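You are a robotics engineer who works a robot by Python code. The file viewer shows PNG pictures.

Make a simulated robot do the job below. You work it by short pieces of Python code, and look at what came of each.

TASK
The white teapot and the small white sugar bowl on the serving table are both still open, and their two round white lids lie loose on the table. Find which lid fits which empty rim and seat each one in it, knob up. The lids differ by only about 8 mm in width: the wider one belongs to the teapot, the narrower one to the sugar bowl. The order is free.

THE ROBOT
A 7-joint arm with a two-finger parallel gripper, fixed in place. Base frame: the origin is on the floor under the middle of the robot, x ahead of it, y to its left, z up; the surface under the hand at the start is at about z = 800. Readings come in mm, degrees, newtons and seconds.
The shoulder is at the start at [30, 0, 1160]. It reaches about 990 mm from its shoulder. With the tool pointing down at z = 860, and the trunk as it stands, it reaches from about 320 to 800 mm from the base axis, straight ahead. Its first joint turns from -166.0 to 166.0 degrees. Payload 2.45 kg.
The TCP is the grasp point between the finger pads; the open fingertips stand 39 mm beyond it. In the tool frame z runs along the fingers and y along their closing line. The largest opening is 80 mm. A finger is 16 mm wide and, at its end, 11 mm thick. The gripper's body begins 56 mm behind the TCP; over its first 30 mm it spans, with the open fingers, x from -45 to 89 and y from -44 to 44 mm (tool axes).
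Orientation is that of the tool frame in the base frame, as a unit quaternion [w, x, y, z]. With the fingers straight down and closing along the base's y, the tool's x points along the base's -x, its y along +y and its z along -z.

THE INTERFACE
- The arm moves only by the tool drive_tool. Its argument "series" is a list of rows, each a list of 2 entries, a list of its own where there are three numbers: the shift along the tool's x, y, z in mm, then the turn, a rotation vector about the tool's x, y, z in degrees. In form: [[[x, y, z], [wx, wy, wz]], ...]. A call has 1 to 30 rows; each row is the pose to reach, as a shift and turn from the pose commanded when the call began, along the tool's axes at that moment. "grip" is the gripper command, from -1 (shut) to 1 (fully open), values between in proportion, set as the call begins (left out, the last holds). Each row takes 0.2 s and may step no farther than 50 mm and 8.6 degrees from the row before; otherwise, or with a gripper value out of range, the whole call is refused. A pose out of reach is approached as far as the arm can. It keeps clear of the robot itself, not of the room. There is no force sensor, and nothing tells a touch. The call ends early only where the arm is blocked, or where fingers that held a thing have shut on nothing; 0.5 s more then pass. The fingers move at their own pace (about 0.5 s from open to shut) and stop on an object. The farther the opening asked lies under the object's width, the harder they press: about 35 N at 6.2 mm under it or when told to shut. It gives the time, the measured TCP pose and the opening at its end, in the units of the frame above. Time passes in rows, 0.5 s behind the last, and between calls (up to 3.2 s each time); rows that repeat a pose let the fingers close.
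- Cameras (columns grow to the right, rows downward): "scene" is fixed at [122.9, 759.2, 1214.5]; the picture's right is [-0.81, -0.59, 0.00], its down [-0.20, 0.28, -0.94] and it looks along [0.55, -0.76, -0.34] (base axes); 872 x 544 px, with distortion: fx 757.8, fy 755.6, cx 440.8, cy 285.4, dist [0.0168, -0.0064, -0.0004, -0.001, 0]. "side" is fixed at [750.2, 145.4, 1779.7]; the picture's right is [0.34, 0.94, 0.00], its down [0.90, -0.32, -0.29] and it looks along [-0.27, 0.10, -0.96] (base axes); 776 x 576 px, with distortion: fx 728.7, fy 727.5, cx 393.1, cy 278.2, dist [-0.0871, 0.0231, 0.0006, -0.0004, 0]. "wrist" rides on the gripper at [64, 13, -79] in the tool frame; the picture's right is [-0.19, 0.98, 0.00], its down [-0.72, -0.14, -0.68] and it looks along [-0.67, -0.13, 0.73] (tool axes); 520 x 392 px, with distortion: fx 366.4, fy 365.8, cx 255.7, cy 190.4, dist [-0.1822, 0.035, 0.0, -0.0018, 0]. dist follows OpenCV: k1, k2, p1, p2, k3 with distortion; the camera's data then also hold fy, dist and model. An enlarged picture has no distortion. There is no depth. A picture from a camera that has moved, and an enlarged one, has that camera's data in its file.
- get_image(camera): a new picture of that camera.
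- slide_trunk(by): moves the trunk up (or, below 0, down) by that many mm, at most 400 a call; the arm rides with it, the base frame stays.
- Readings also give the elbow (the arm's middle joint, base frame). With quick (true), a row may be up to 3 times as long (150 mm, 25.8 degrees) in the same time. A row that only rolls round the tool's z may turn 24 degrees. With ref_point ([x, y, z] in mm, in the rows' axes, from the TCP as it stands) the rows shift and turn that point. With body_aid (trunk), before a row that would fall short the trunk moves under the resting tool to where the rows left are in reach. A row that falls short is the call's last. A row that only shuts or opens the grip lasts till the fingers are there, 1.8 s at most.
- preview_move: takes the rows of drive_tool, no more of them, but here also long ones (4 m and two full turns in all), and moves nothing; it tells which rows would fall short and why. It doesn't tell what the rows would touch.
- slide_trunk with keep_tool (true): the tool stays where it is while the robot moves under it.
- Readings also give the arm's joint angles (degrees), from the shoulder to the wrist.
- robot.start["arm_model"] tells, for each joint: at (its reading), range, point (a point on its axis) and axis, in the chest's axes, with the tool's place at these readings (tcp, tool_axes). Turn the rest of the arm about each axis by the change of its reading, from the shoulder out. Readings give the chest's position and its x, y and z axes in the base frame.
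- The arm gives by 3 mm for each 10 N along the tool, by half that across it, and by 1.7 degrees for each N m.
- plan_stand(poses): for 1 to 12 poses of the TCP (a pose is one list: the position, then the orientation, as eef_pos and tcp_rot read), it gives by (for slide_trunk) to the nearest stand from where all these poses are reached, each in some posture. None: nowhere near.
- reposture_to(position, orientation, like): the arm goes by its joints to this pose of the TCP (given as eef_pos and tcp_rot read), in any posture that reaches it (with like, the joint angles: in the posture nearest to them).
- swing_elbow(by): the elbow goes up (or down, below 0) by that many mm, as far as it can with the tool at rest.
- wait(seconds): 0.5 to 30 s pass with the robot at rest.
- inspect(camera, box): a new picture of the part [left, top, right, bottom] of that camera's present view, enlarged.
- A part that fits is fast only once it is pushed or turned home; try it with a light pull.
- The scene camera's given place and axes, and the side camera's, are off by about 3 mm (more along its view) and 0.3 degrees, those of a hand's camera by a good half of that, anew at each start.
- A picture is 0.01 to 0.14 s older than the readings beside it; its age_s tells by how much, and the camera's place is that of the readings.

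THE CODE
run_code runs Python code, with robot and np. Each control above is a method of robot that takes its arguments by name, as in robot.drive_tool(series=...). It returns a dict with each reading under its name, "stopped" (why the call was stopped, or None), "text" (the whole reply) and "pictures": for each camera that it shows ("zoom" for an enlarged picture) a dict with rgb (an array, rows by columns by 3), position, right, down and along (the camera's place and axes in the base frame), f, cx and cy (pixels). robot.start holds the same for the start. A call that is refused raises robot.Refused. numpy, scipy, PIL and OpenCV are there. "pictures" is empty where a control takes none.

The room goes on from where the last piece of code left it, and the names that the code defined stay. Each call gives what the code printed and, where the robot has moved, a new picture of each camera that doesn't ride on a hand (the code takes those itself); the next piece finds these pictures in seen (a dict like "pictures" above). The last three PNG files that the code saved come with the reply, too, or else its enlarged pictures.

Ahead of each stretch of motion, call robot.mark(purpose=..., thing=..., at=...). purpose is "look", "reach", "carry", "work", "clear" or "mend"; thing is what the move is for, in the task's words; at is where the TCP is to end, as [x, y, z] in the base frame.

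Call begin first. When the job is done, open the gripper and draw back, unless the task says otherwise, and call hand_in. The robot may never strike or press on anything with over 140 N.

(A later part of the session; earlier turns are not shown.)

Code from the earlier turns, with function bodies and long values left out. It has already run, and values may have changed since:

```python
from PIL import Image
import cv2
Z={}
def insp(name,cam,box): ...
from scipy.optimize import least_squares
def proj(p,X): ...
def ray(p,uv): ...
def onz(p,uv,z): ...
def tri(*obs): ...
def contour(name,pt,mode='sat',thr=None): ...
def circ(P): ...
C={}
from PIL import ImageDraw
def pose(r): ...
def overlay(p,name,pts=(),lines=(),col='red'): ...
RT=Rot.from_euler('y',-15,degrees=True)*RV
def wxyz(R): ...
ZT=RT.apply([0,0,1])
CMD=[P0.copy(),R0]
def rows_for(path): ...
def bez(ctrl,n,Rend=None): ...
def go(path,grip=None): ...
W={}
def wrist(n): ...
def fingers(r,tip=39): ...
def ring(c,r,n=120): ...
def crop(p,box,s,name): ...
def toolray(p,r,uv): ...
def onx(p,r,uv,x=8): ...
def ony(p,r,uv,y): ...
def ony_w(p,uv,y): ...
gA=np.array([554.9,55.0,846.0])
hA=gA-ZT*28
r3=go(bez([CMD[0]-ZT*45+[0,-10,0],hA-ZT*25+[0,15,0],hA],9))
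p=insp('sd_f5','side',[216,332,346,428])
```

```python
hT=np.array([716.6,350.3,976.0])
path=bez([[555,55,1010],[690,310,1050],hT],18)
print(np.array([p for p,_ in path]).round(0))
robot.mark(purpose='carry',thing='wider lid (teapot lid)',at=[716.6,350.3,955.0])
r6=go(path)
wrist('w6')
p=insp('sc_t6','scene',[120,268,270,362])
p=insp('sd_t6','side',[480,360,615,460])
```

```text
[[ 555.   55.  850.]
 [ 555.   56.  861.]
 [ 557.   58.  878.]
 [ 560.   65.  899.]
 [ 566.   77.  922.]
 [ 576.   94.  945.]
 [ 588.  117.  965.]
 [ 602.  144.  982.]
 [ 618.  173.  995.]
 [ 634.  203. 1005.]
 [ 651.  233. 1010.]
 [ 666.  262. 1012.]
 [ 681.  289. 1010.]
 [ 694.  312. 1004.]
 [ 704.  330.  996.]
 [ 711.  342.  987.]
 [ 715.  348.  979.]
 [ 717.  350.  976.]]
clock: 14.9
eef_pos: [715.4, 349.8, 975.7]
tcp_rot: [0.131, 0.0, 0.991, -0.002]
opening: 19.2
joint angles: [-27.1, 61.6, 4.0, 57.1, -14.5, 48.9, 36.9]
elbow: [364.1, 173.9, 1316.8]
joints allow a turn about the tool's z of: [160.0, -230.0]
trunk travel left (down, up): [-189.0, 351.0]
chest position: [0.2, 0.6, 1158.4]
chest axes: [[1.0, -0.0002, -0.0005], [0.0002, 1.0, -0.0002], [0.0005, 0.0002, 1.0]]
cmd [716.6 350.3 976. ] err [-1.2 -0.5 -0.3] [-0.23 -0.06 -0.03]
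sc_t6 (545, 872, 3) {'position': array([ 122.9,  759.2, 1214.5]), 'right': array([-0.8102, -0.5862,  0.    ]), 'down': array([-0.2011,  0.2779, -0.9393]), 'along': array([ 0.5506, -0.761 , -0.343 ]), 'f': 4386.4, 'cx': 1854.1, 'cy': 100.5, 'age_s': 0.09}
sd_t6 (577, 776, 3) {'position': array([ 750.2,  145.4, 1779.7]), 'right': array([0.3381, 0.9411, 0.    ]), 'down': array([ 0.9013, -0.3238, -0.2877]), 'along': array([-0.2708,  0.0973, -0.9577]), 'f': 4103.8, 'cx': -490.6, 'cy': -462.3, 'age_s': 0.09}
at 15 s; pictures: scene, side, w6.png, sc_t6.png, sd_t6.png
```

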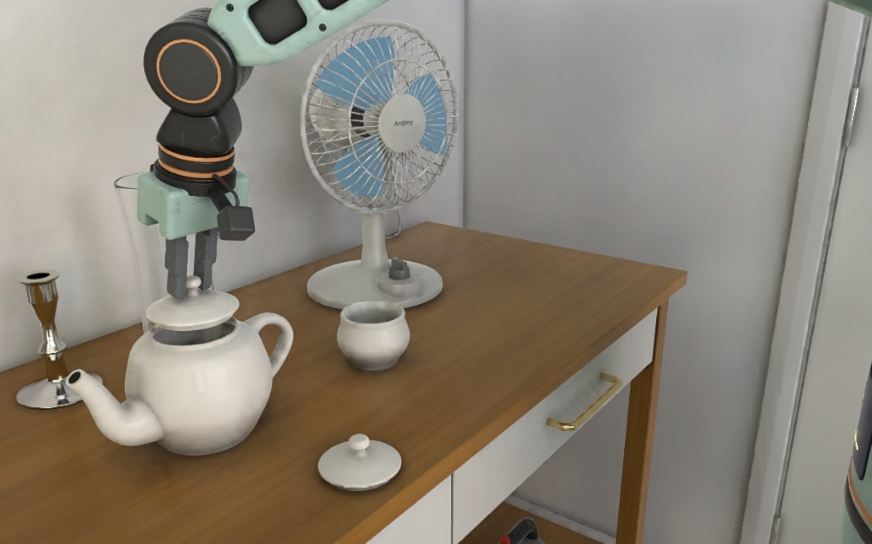

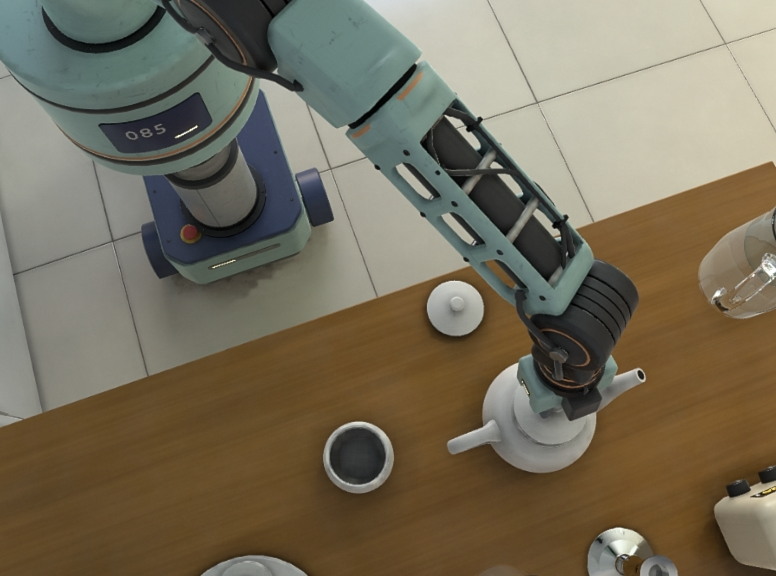

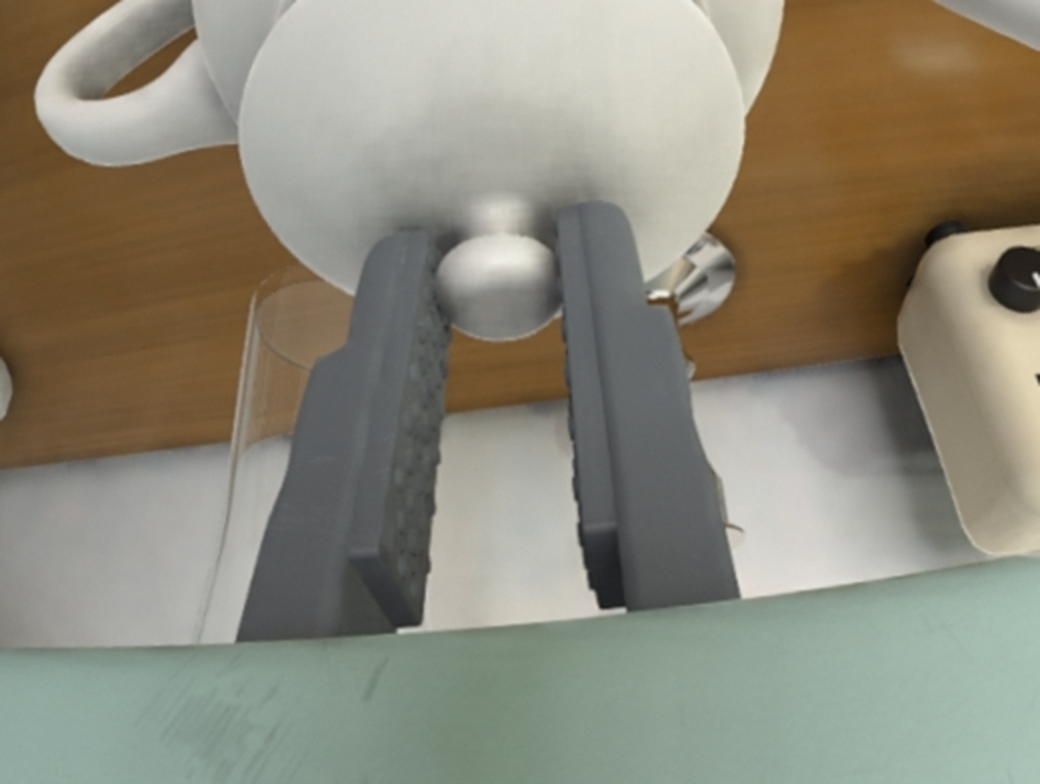

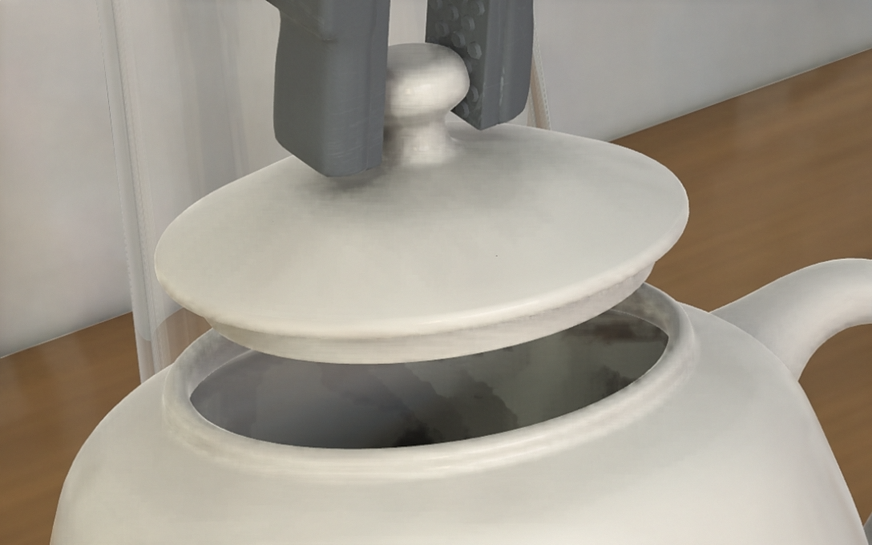

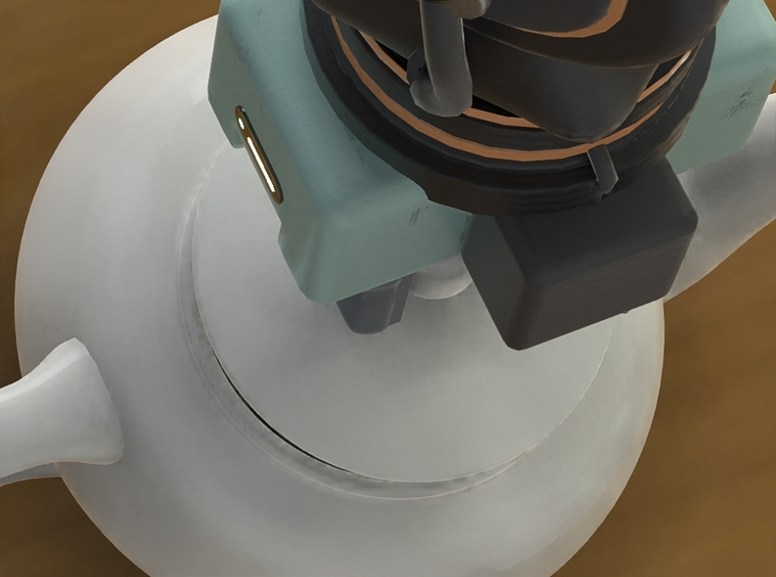

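```python
from scipy.ndimage import map_coordinates,gaussian_filter
def enh(p,name,lines=(),s=2,box=None):
    g=cv2.cvtColor(p['rgb'],cv2.COLOR_RGB2GRAY).astype(float)
    e=np.clip(128+(g-gaussian_filter(g,6))*6+(g-150)*.3,0,255).astype(np.uint8)
    im=Image.fromarray(e).convert('RGB'); box=box or (0,0,im.width,im.height)
    im=im.crop(box); im=im.resize((im.width*s,im.height*s),Image.BICUBIC); d=ImageDraw.Draw(im)
    for L,col in zip(lines,['red','lime','cyan','yellow','magenta']):
        for u,v in (proj(p,L)-box[:2]+.5)*s: d.ellipse([u-1,v-1,u+1,v+1],fill=col)
    im.save(name+'.png')
def raydist(p,uv,c,R):
    # signed miss distance of pixel rays from a level circle (+ outside)
    X=ring(c,R,1440); U=proj(p,X); uv=np.array(uv,float)
    D=np.linalg.norm(uv[:,None]-U[None],axis=2); i=D.argmin(1)
    T=np.roll(U,-2,0)-np.roll(U,2,0); N=np.c_[T[:,1],-T[:,0]]; N/=np.linalg.norm(N,axis=1,keepdims=True)
    if ((U-U.mean(0))*N).sum()<0:N=-N
    return ((uv-U[i])*N[i]).sum(1)*((X[i]-p['position'])@p['along'])/p['f']
def fit(obs,x0):
    # obs: (pic,pts,offset); scene and side get the same centre
    f=lambda a:np.concatenate([raydist(p,uv,a[:3],a[3])-o for p,uv,o in obs])
    r=least_squares(f,x0,diff_step=1e-5,loss='soft_l1',f_scale=.3); return r.x.round(2),r.fun.std().round(2)
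lid_sd=[(194,240),(201,310),(221,368),(261,421),(310,456),(350,472),(420,483),(470,477),(520,455),(580,398),(612,330)]
lid_sc=[(155,262),(170,226),(220,187),(290,156),(540,128),(620,145),(670,173),(689,210),(675,245),(175,301)]
for z in(940,942): print(z,'lid side',circ(onz(Z['sd_t6'],lid_sd,z)),'scene',circ(onz(Z['sc_t6'],lid_sc,z)))
rim_sc=[(164,290),(180,258),(240,214),(330,181),(420,165),(500,161),(590,169),(660,192),(693,235)]
rim_in=[(191,302),(215,326),(270,344),(350,351),(450,345),(550,320),(630,286),(662,256),(668,240)]
for z in(916,918,920): print(z,'rim side',circ(onz(Z['sd_tea2'],C['sd_tea2'],z)),'scene out',circ(onz(Z['sc_tea'],rim_sc,z)),'in',circ(onz(Z['sc_tea'],rim_in,z)))
a,_=circ(onz(Z['sd_t6'],lid_sd,941)); b,_=circ(onz(Z['sd_tea2'],C['sd_tea2'],914))
enh(Z['sd_t6'],'e1',[ring((a[0],a[1],941),a[2],60),ring((b[0],b[1],917),43,60)],box=(150,120,680,520))
enh(Z['sd_tea2'],'e2',[ring((b[0],b[1],914),b[2],60),ring((b[0],b[1],917),43,60)],box=(150,60,630,520))
enh(Z['sc_t6'],'e3',[ring((a[0],a[1],941),a[2],60),ring((b[0],b[1],917),43,60)],box=(130,100,720,520))
```

```text
940 lid side (array([719.63, 349.12,  42.72]), np.float64(0.23)) scene (array([724.69, 340.77,  43.75]), np.float64(1.43))
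942 lid side (array([719.7 , 348.64,  42.62]), np.float64(0.23)) scene (array([720.31, 343.82,  43.43]), np.float64(1.42))
916 rim side (array([721.04, 349.87,  38.86]), np.float64(0.17)) scene out (array([725.7 , 342.26,  42.9 ]), np.float64(0.43)) in (array([725.59, 342.17,  39.57]), np.float64(0.26))
918 rim side (array([721.11, 349.4 ,  38.77]), np.float64(0.17)) scene out (array([721.66, 345.05,  42.61]), np.float64(0.42)) in (array([721.56, 344.96,  39.3 ]), np.float64(0.26))
920 rim side (array([721.17, 348.92,  38.68]), np.float64(0.17)) scene out (array([717.62, 347.84,  42.33]), np.float64(0.42)) in (array([717.52, 347.76,  39.04]), np.float64(0.26))
at 15 s; pictures: e1.png, e2.png, e3.png
```

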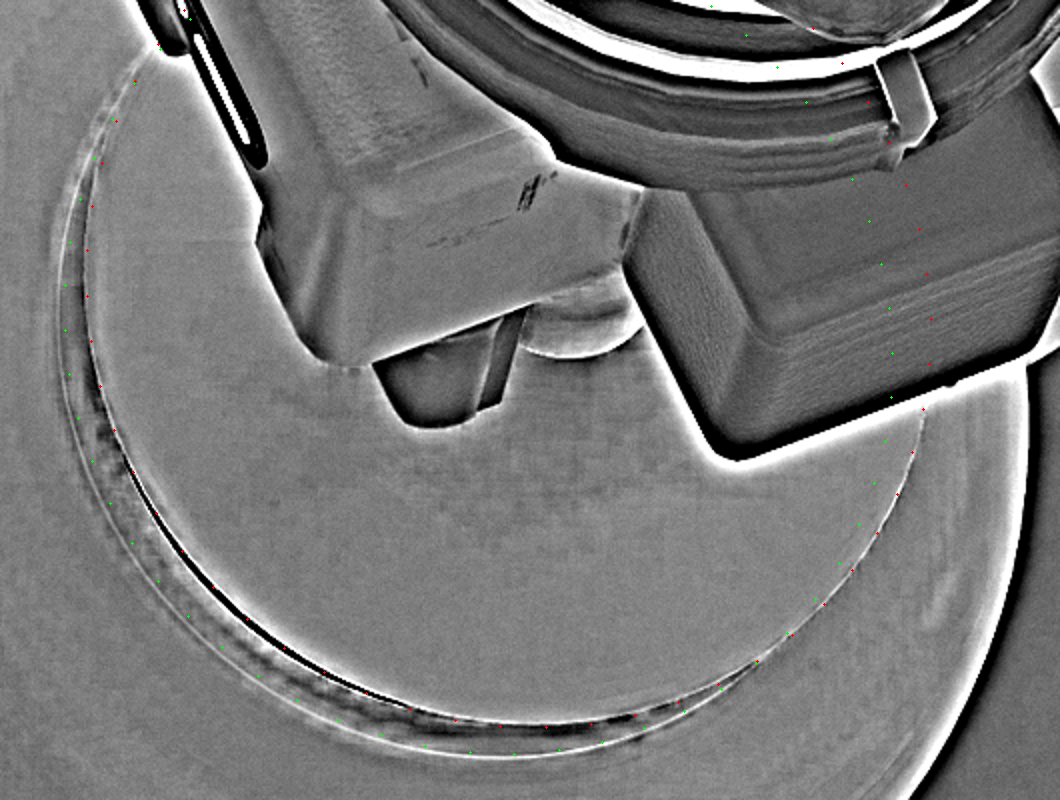

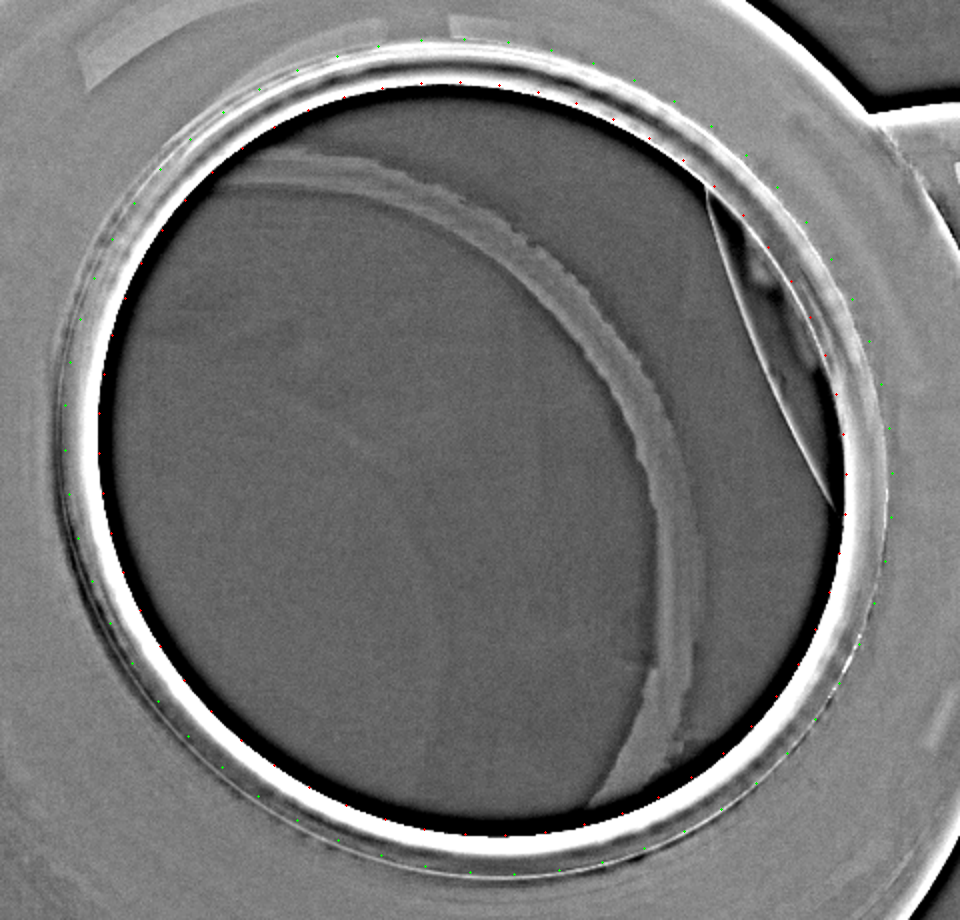

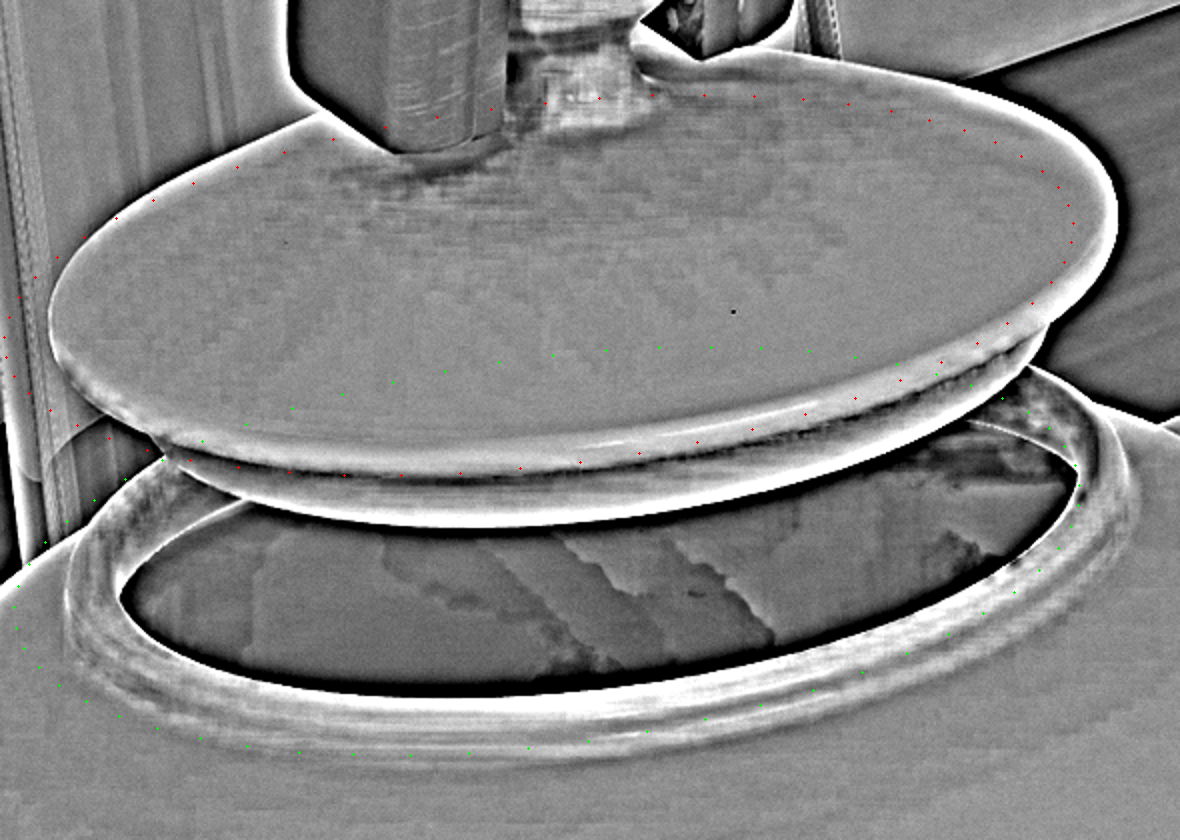

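```python
sT=hT+[1.5,1.1,-20.5]
robot.mark(purpose='carry',thing='wider lid (teapot lid)',at=sT.tolist())
path=[(hT+[1.5*f,1.1*f,-d],RT) for f,d in[(.5,1.5),(1,4.5),(1,8),(1,11.5),(1,14.5),(1,17),(1,19),(1,20.5)]]
r7=go(path)
wrist('w7')
p=insp('sc_t7','scene',[120,268,270,362])
p=insp('sd_t7','side',[480,360,615,460])
```

```text
clock: 16.9
eef_pos: [717.6, 350.2, 955.2]
tcp_rot: [0.131, 0.0, 0.991, -0.002]
opening: 19.2
joint angles: [-27.2, 63.6, 3.8, 56.2, -14.6, 47.8, 37.1]
elbow: [365.7, 178.3, 1305.4]
joints allow a turn about the tool's z of: [160.0, -230.0]
trunk travel left (down, up): [-189.0, 351.0]
chest position: [0.1, 0.5, 1158.4]
chest axes: [[1.0, -0.0002, -0.0004], [0.0002, 1.0, -0.0002], [0.0004, 0.0002, 1.0]]
cmd [718.1 351.4 955.5] err [-0.5 -1.2 -0.3] [-0.23 -0.06 -0.03]
sc_t7 (545, 872, 3) {'position': array([ 122.9,  759.2, 1214.5]), 'right': array([-0.8102, -0.5862,  0.    ]), 'down': array([-0.2011,  0.2779, -0.9393]), 'along': array([ 0.5506, -0.761 , -0.343 ]), 'f': 4386.4, 'cx': 1854.1, 'cy': 100.5, 'age_s': 0.098}
sd_t7 (577, 776, 3) {'position': array([ 750.2,  145.4, 1779.7]), 'right': array([0.3381, 0.9411, 0.    ]), 'down': array([ 0.9013, -0.3238, -0.2877]), 'along': array([-0.2708,  0.0973, -0.9577]), 'f': 4103.8, 'cx': -490.6, 'cy': -462.3, 'age_s': 0.098}
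at 17 s; pictures: scene, side, w7.png, sc_t7.png, sd_t7.png
```

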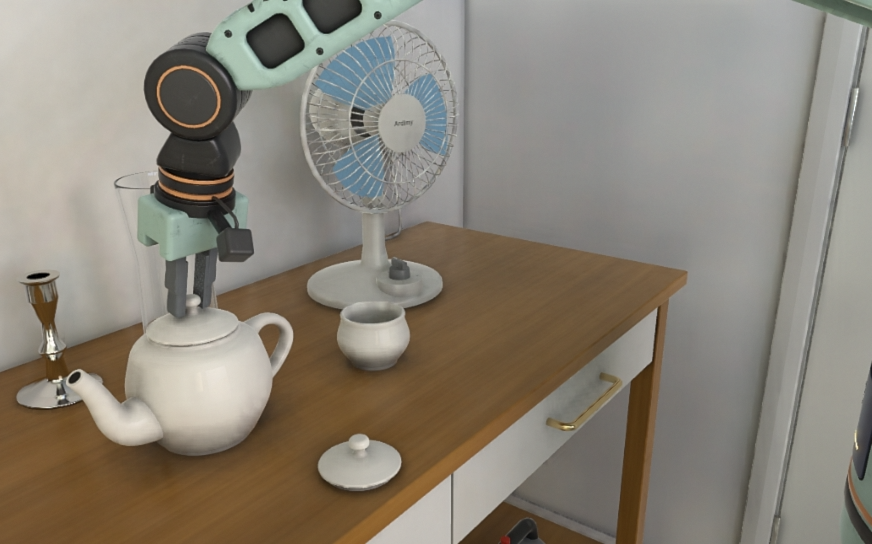

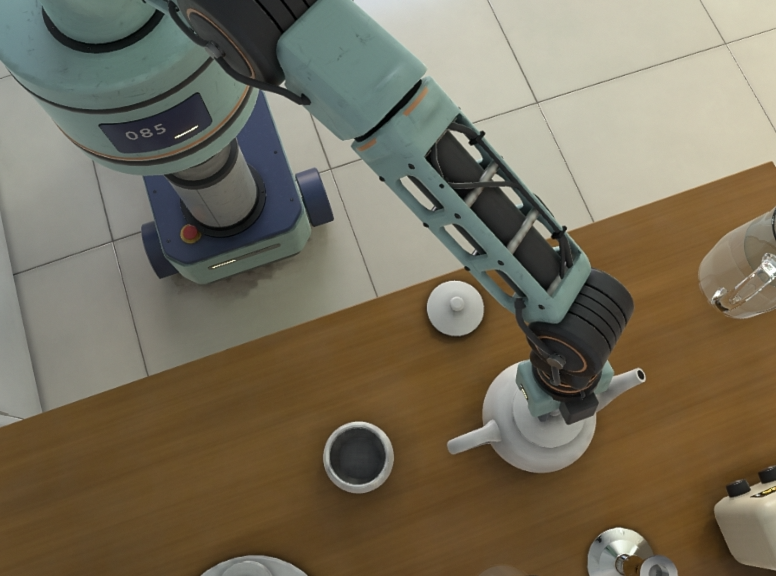

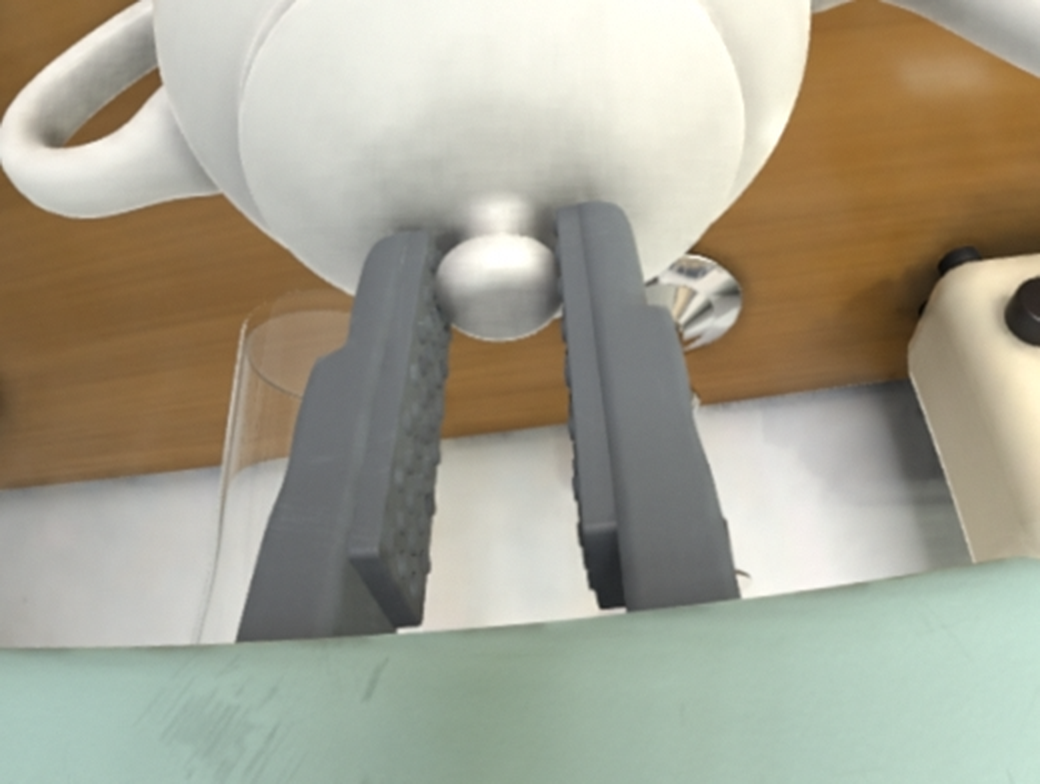

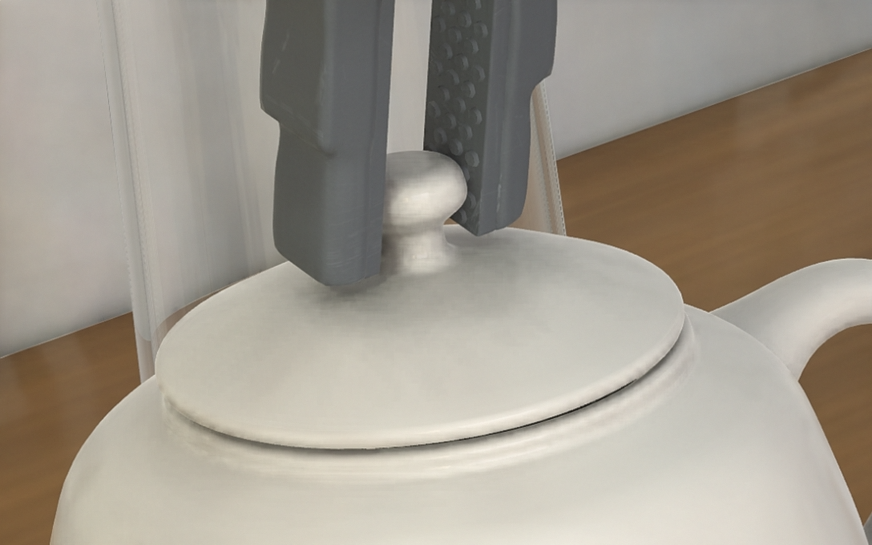

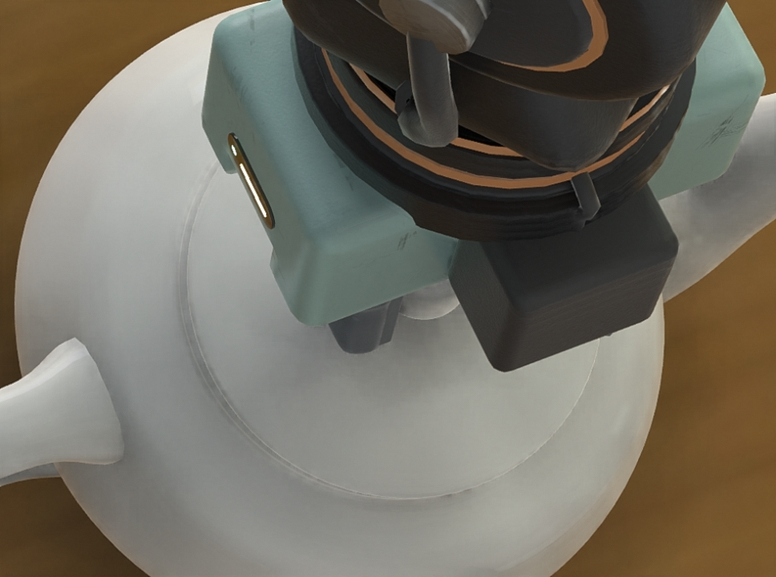

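```python
sT=sT+[0,-0.2,-2.0]
robot.mark(purpose='carry',thing='wider lid (teapot lid)',at=sT.tolist())
r8=go(bez([sT],2))
p=insp('sc_t8','scene',[120,268,270,362])
insp('sd_B3','side',[390,260,520,356]);insp('sd_bowl3','side',[293,407,428,507])
for n,pt,md,thr,z in [('sd_B3',(388,380),'sat',None,810),('sd_bowl3',(380,290),'d',115,860)]:
    C[n]=contour(n,pt,md,thr); print(n,circ(onz(Z[n],C[n],z)))
```

```text
clock: 17.9
eef_pos: [718.4, 350.4, 955.3]
tcp_rot: [0.131, 0.0, 0.991, -0.001]
opening: 19.2
joint angles: [-27.2, 63.7, 3.9, 56.2, -14.5, 47.7, 37.1]
elbow: [366.0, 175.8, 1305.8]
joints allow a turn about the tool's z of: [160.0, -230.0]
trunk travel left (down, up): [-189.0, 351.0]
chest position: [0.0, 0.4, 1158.5]
chest axes: [[1.0, -0.0002, -0.0003], [0.0002, 1.0, -0.0001], [0.0003, 0.0001, 1.0]]
cmd [718.1 351.2 953.5] err [ 0.3 -0.8  1.8] [-0.11 -0.06 -0.01]
sc_t8 (545, 872, 3) {'position': array([ 122.9,  759.2, 1214.5]), 'right': array([-0.8102, -0.5862,  0.    ]), 'down': array([-0.2011,  0.2779, -0.9393]), 'along': array([ 0.5506, -0.761 , -0.343 ]), 'f': 4386.4, 'cx': 1854.1, 'cy': 100.5, 'age_s': 0.076}
sd_B3 (577, 776, 3) {'position': array([ 750.2,  145.4, 1779.7]), 'right': array([0.3381, 0.9411, 0.    ]), 'down': array([ 0.9013, -0.3238, -0.2877]), 'along': array([-0.2708,  0.0973, -0.9577]), 'f': 4333.5, 'cx': 18.5, 'cy': 110.4, 'age_s': 0.076}
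sd_bowl3 (577, 776, 3) {'position': array([ 750.2,  145.4, 1779.7]), 'right': array([0.3381, 0.9411, 0.    ]), 'down': array([ 0.9013, -0.3238, -0.2877]), 'along': array([-0.2708,  0.0973, -0.9577]), 'f': 4124.5, 'cx': 574.1, 'cy': -732.3, 'age_s': 0.076}
sd_B3 (array([545.04, 309.91,  39.22]), np.float64(0.09))
sd_bowl3 (array([690.96, 120.19,  34.26]), np.float64(0.15))
at 18 s; pictures: scene, side, sc_t8.png, sd_B3.png, sd_bowl3.png
```

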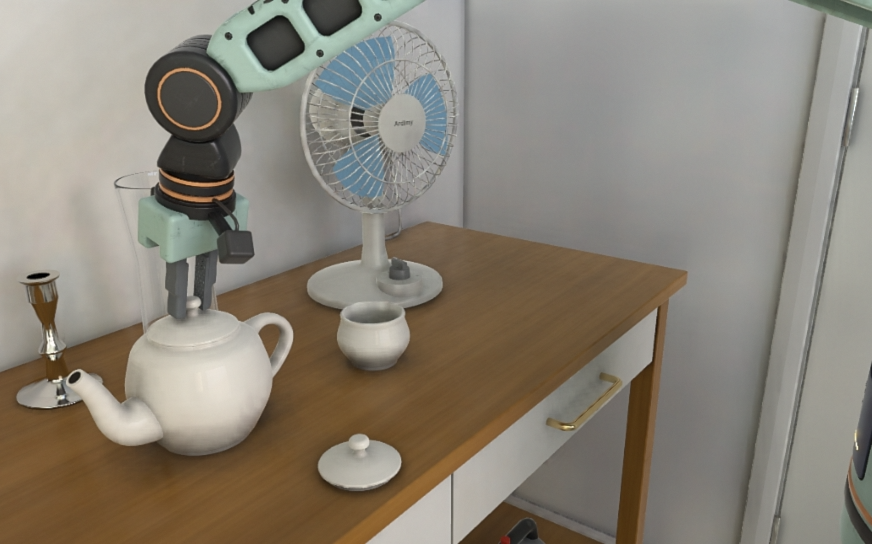

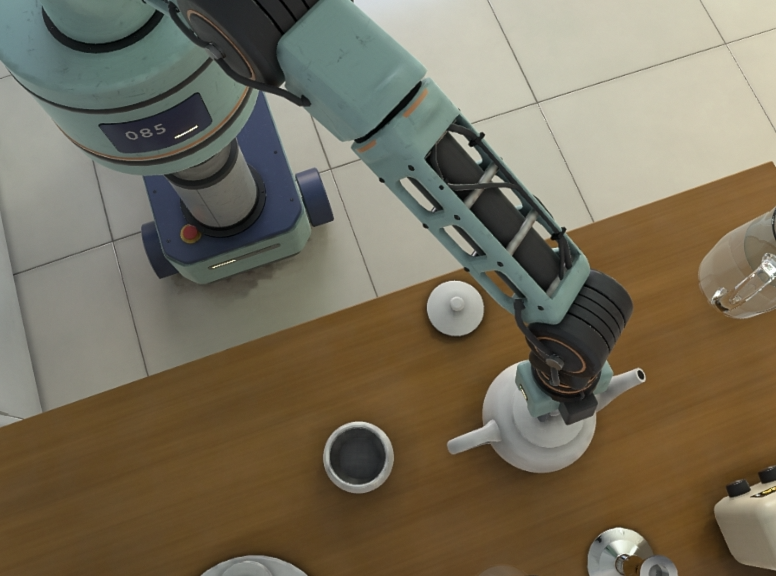

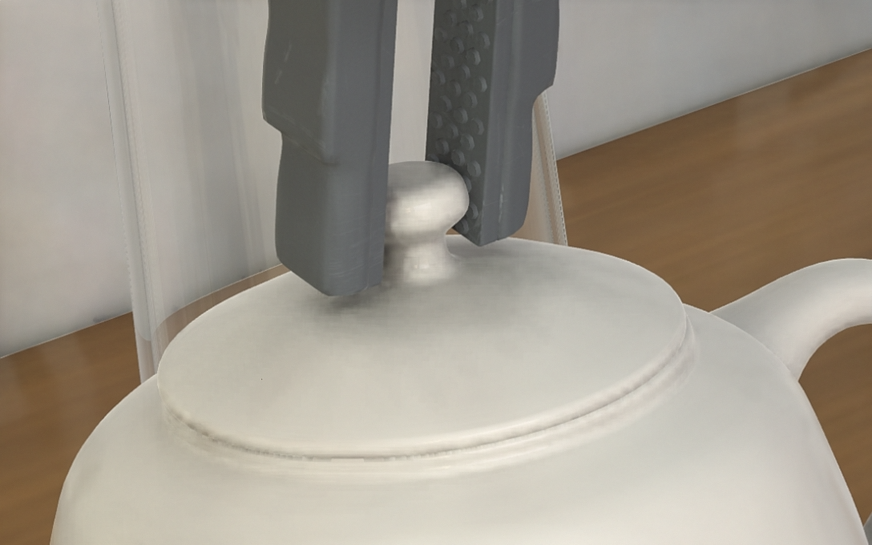

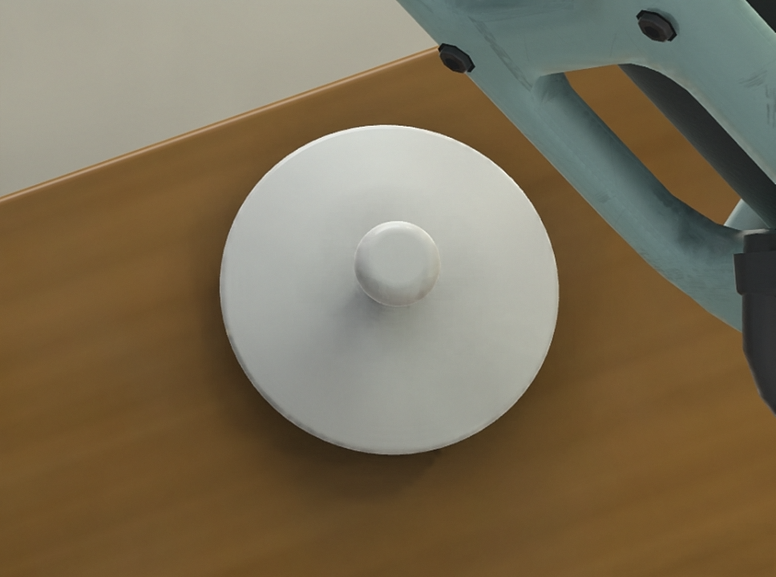

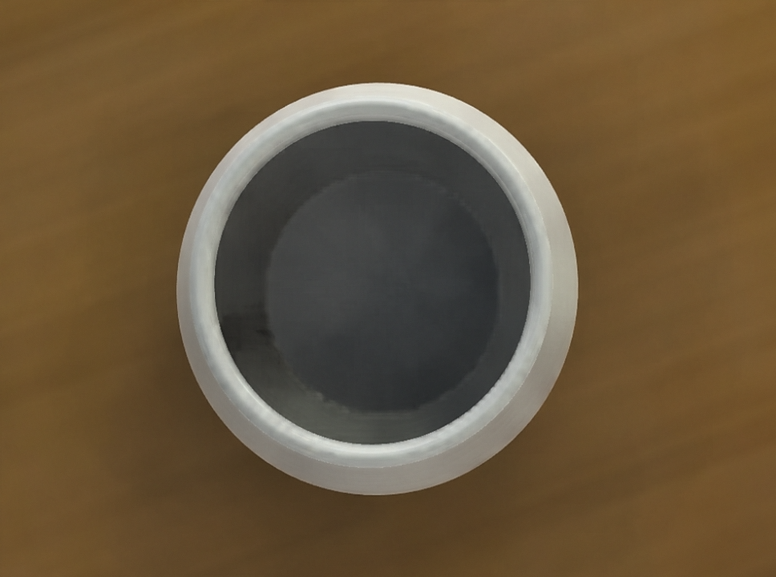

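```python
gB=np.array([541.0,310.1,842.6]); hB=gB-ZT*28
up=sT-ZT*28
robot.mark(purpose='clear',thing='wider lid (teapot lid)',at=sT.tolist())
r9=go([(CMD[0],CMD[1])],grip=27.5/40-1)
if r9['opening']>25:
    robot.mark(purpose='reach',thing='narrower lid (sugar bowl lid)',at=hB.tolist())
    path=bez([sT+[-8,0,95],hB-ZT*130+[35,0,20],hB],14)
    print(np.array([p for p,_ in path]).round(0))
    r10=go(path)
    wrist('w10')
    p=insp('sc_t10','scene',[120,268,270,362])
    p=insp('sc_f10','scene',[288,400,433,495]); overlay(p,'sc_f10',lines=fingers(r10,16))
```

```text
clock: 19.1
eef_pos: [718.2, 349.9, 955.6]
tcp_rot: [0.131, 0.0, 0.991, 0.001]
opening: 27.0
joint angles: [-27.0, 63.6, 4.0, 56.5, -14.4, 47.5, 37.0]
elbow: [369.8, 174.3, 1304.0]
joints allow a turn about the tool's z of: [160.0, -230.0]
trunk travel left (down, up): [-189.0, 351.0]
chest position: [-0.3, 0.3, 1158.4]
chest axes: [[1.0, -0.0002, -0.0001], [0.0002, 1.0, 0.0], [0.0001, 0.0, 1.0]]
cmd [718.1 351.2 953.5] err [ 0.1 -1.3  2.1] [ 0.11 -0.06  0.01]
[[ 718.  351.  958.]
 [ 715.  351.  970.]
 [ 706.  349.  986.]
 [ 687.  345. 1000.]
 [ 661.  339. 1007.]
 [ 632.  333. 1004.]
 [ 603.  326.  993.]
 [ 577.  320.  975.]
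 [ 558.  316.  952.]
 [ 545.  313.  927.]
 [ 538.  311.  905.]
 [ 535.  310.  886.]
 [ 534.  310.  874.]
 [ 534.  310.  870.]]
clock: 22.3
eef_pos: [532.3, 308.7, 868.8]
tcp_rot: [0.131, 0.0, 0.991, 0.0]
opening: 27.2
joint angles: [-38.6, 51.4, -5.4, 101.9, -17.3, 15.2, 51.9]
elbow: [297.9, 209.1, 1379.2]
joints allow a turn about the tool's z of: [190.0, -260.0]
trunk travel left (down, up): [-189.0, 351.0]
chest position: [0.0, 0.5, 1158.4]
chest axes: [[1.0, -0.0002, -0.0004], [0.0002, 1.0, -0.0001], [0.0004, 0.0001, 1.0]]
cmd [533.75 310.1  869.65] err [-1.45 -1.4  -0.85] [ 0.   -0.06  0.  ]
sc_t10 (545, 872, 3) {'position': array([ 122.9,  759.2, 1214.5]), 'right': array([-0.8102, -0.5862,  0.    ]), 'down': array([-0.2011,  0.2779, -0.9393]), 'along': array([ 0.5506, -0.761 , -0.343 ]), 'f': 4386.4, 'cx': 1854.1, 'cy': 100.5, 'age_s': 0.089}
sc_f10 (545, 872, 3) {'position': array([ 122.9,  759.2, 1214.5]), 'right': array([-0.8102, -0.5862,  0.    ]), 'down': array([-0.2011,  0.2779, -0.9393]), 'along': array([ 0.5506, -0.761 , -0.343 ]), 'f': 4339.8, 'cx': 894.9, 'cy': -657.7, 'age_s': 0.089}
at 22 s; pictures: scene, side, w10.png, sc_t10.png, sc_f10.png
```

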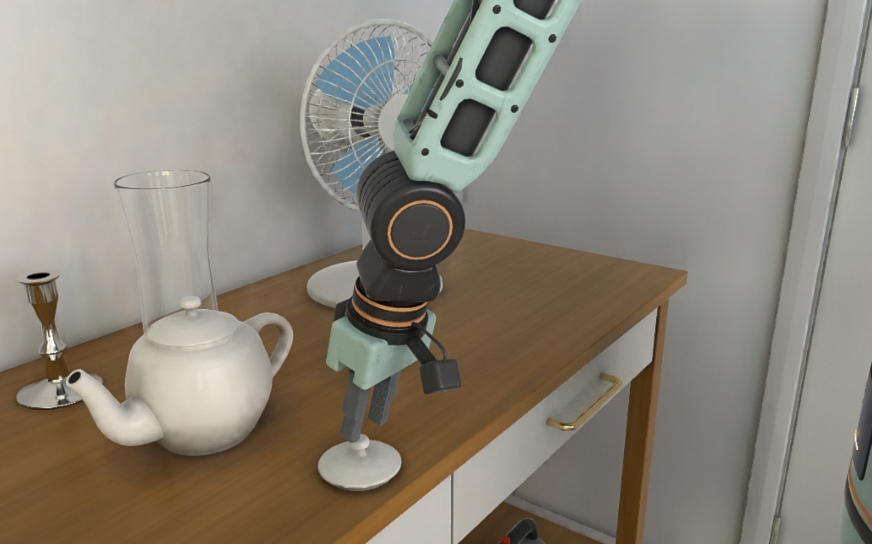

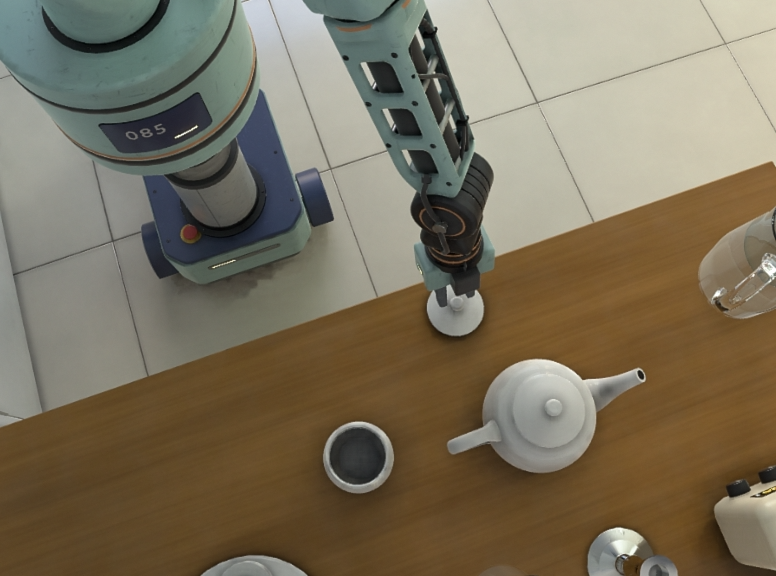

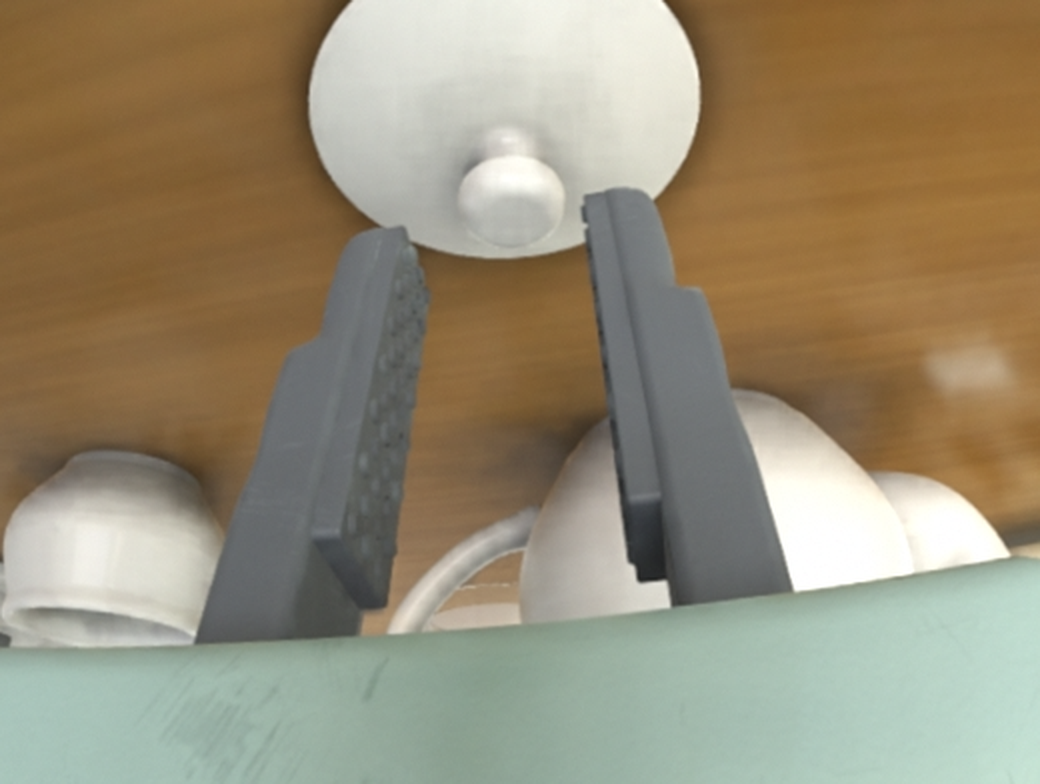

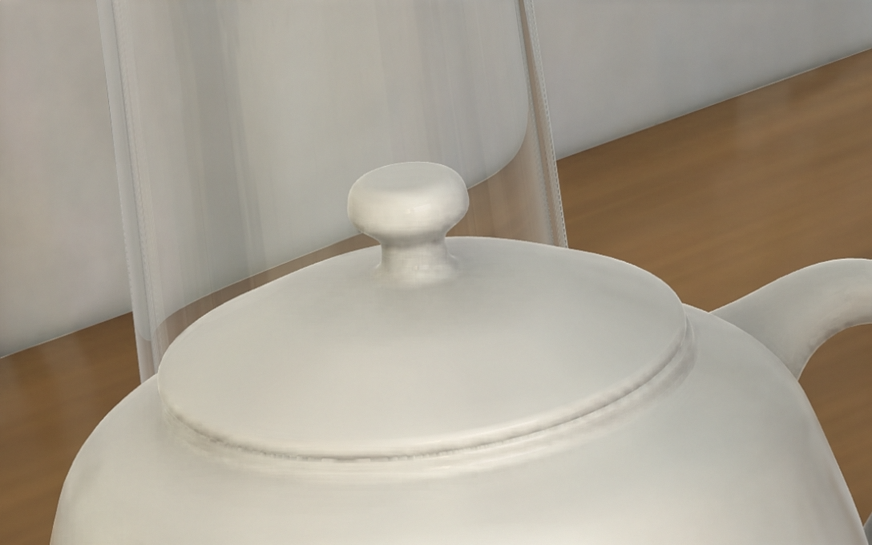

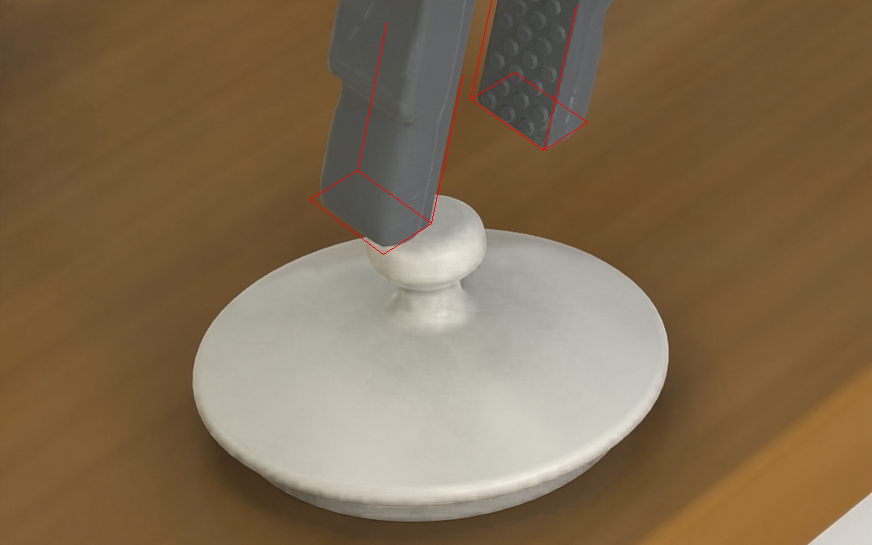

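```python
print(onx(W['w10'],r10,(256,100),0))
gB=gB+[0.8,0.3,0]
robot.mark(purpose='reach',thing='narrower lid (sugar bowl lid)',at=gB.tolist())
r11=go(bez([gB],4))
wrist('w11')
p=insp('sc_f11','scene',[288,400,433,495])
```

```text
[ 0.  -0.2 41.2]
clock: 23.5
eef_pos: [542.8, 309.1, 842.1]
tcp_rot: [0.131, 0.0, 0.991, 0.0]
opening: 27.2
joint angles: [-38.2, 55.2, -5.6, 99.2, -17.2, 14.1, 51.7]
elbow: [311.5, 218.4, 1358.1]
joints allow a turn about the tool's z of: [190.0, -260.0]
trunk travel left (down, up): [-189.0, 351.0]
chest position: [0.0, 0.5, 1158.4]
chest axes: [[1.0, -0.0002, -0.0004], [0.0002, 1.0, -0.0002], [0.0004, 0.0002, 1.0]]
cmd [541.8 310.4 842.6] err [ 1.  -1.3 -0.5] [ 0.   -0.06  0.  ]
sc_f11 (545, 872, 3) {'position': array([ 122.9,  759.2, 1214.5]), 'right': array([-0.8102, -0.5862,  0.    ]), 'down': array([-0.2011,  0.2779, -0.9393]), 'along': array([ 0.5506, -0.761 , -0.343 ]), 'f': 4339.8, 'cx': 894.9, 'cy': -657.7, 'age_s': 0.083}
at 24 s; pictures: scene, side, w11.png, sc_f11.png
```

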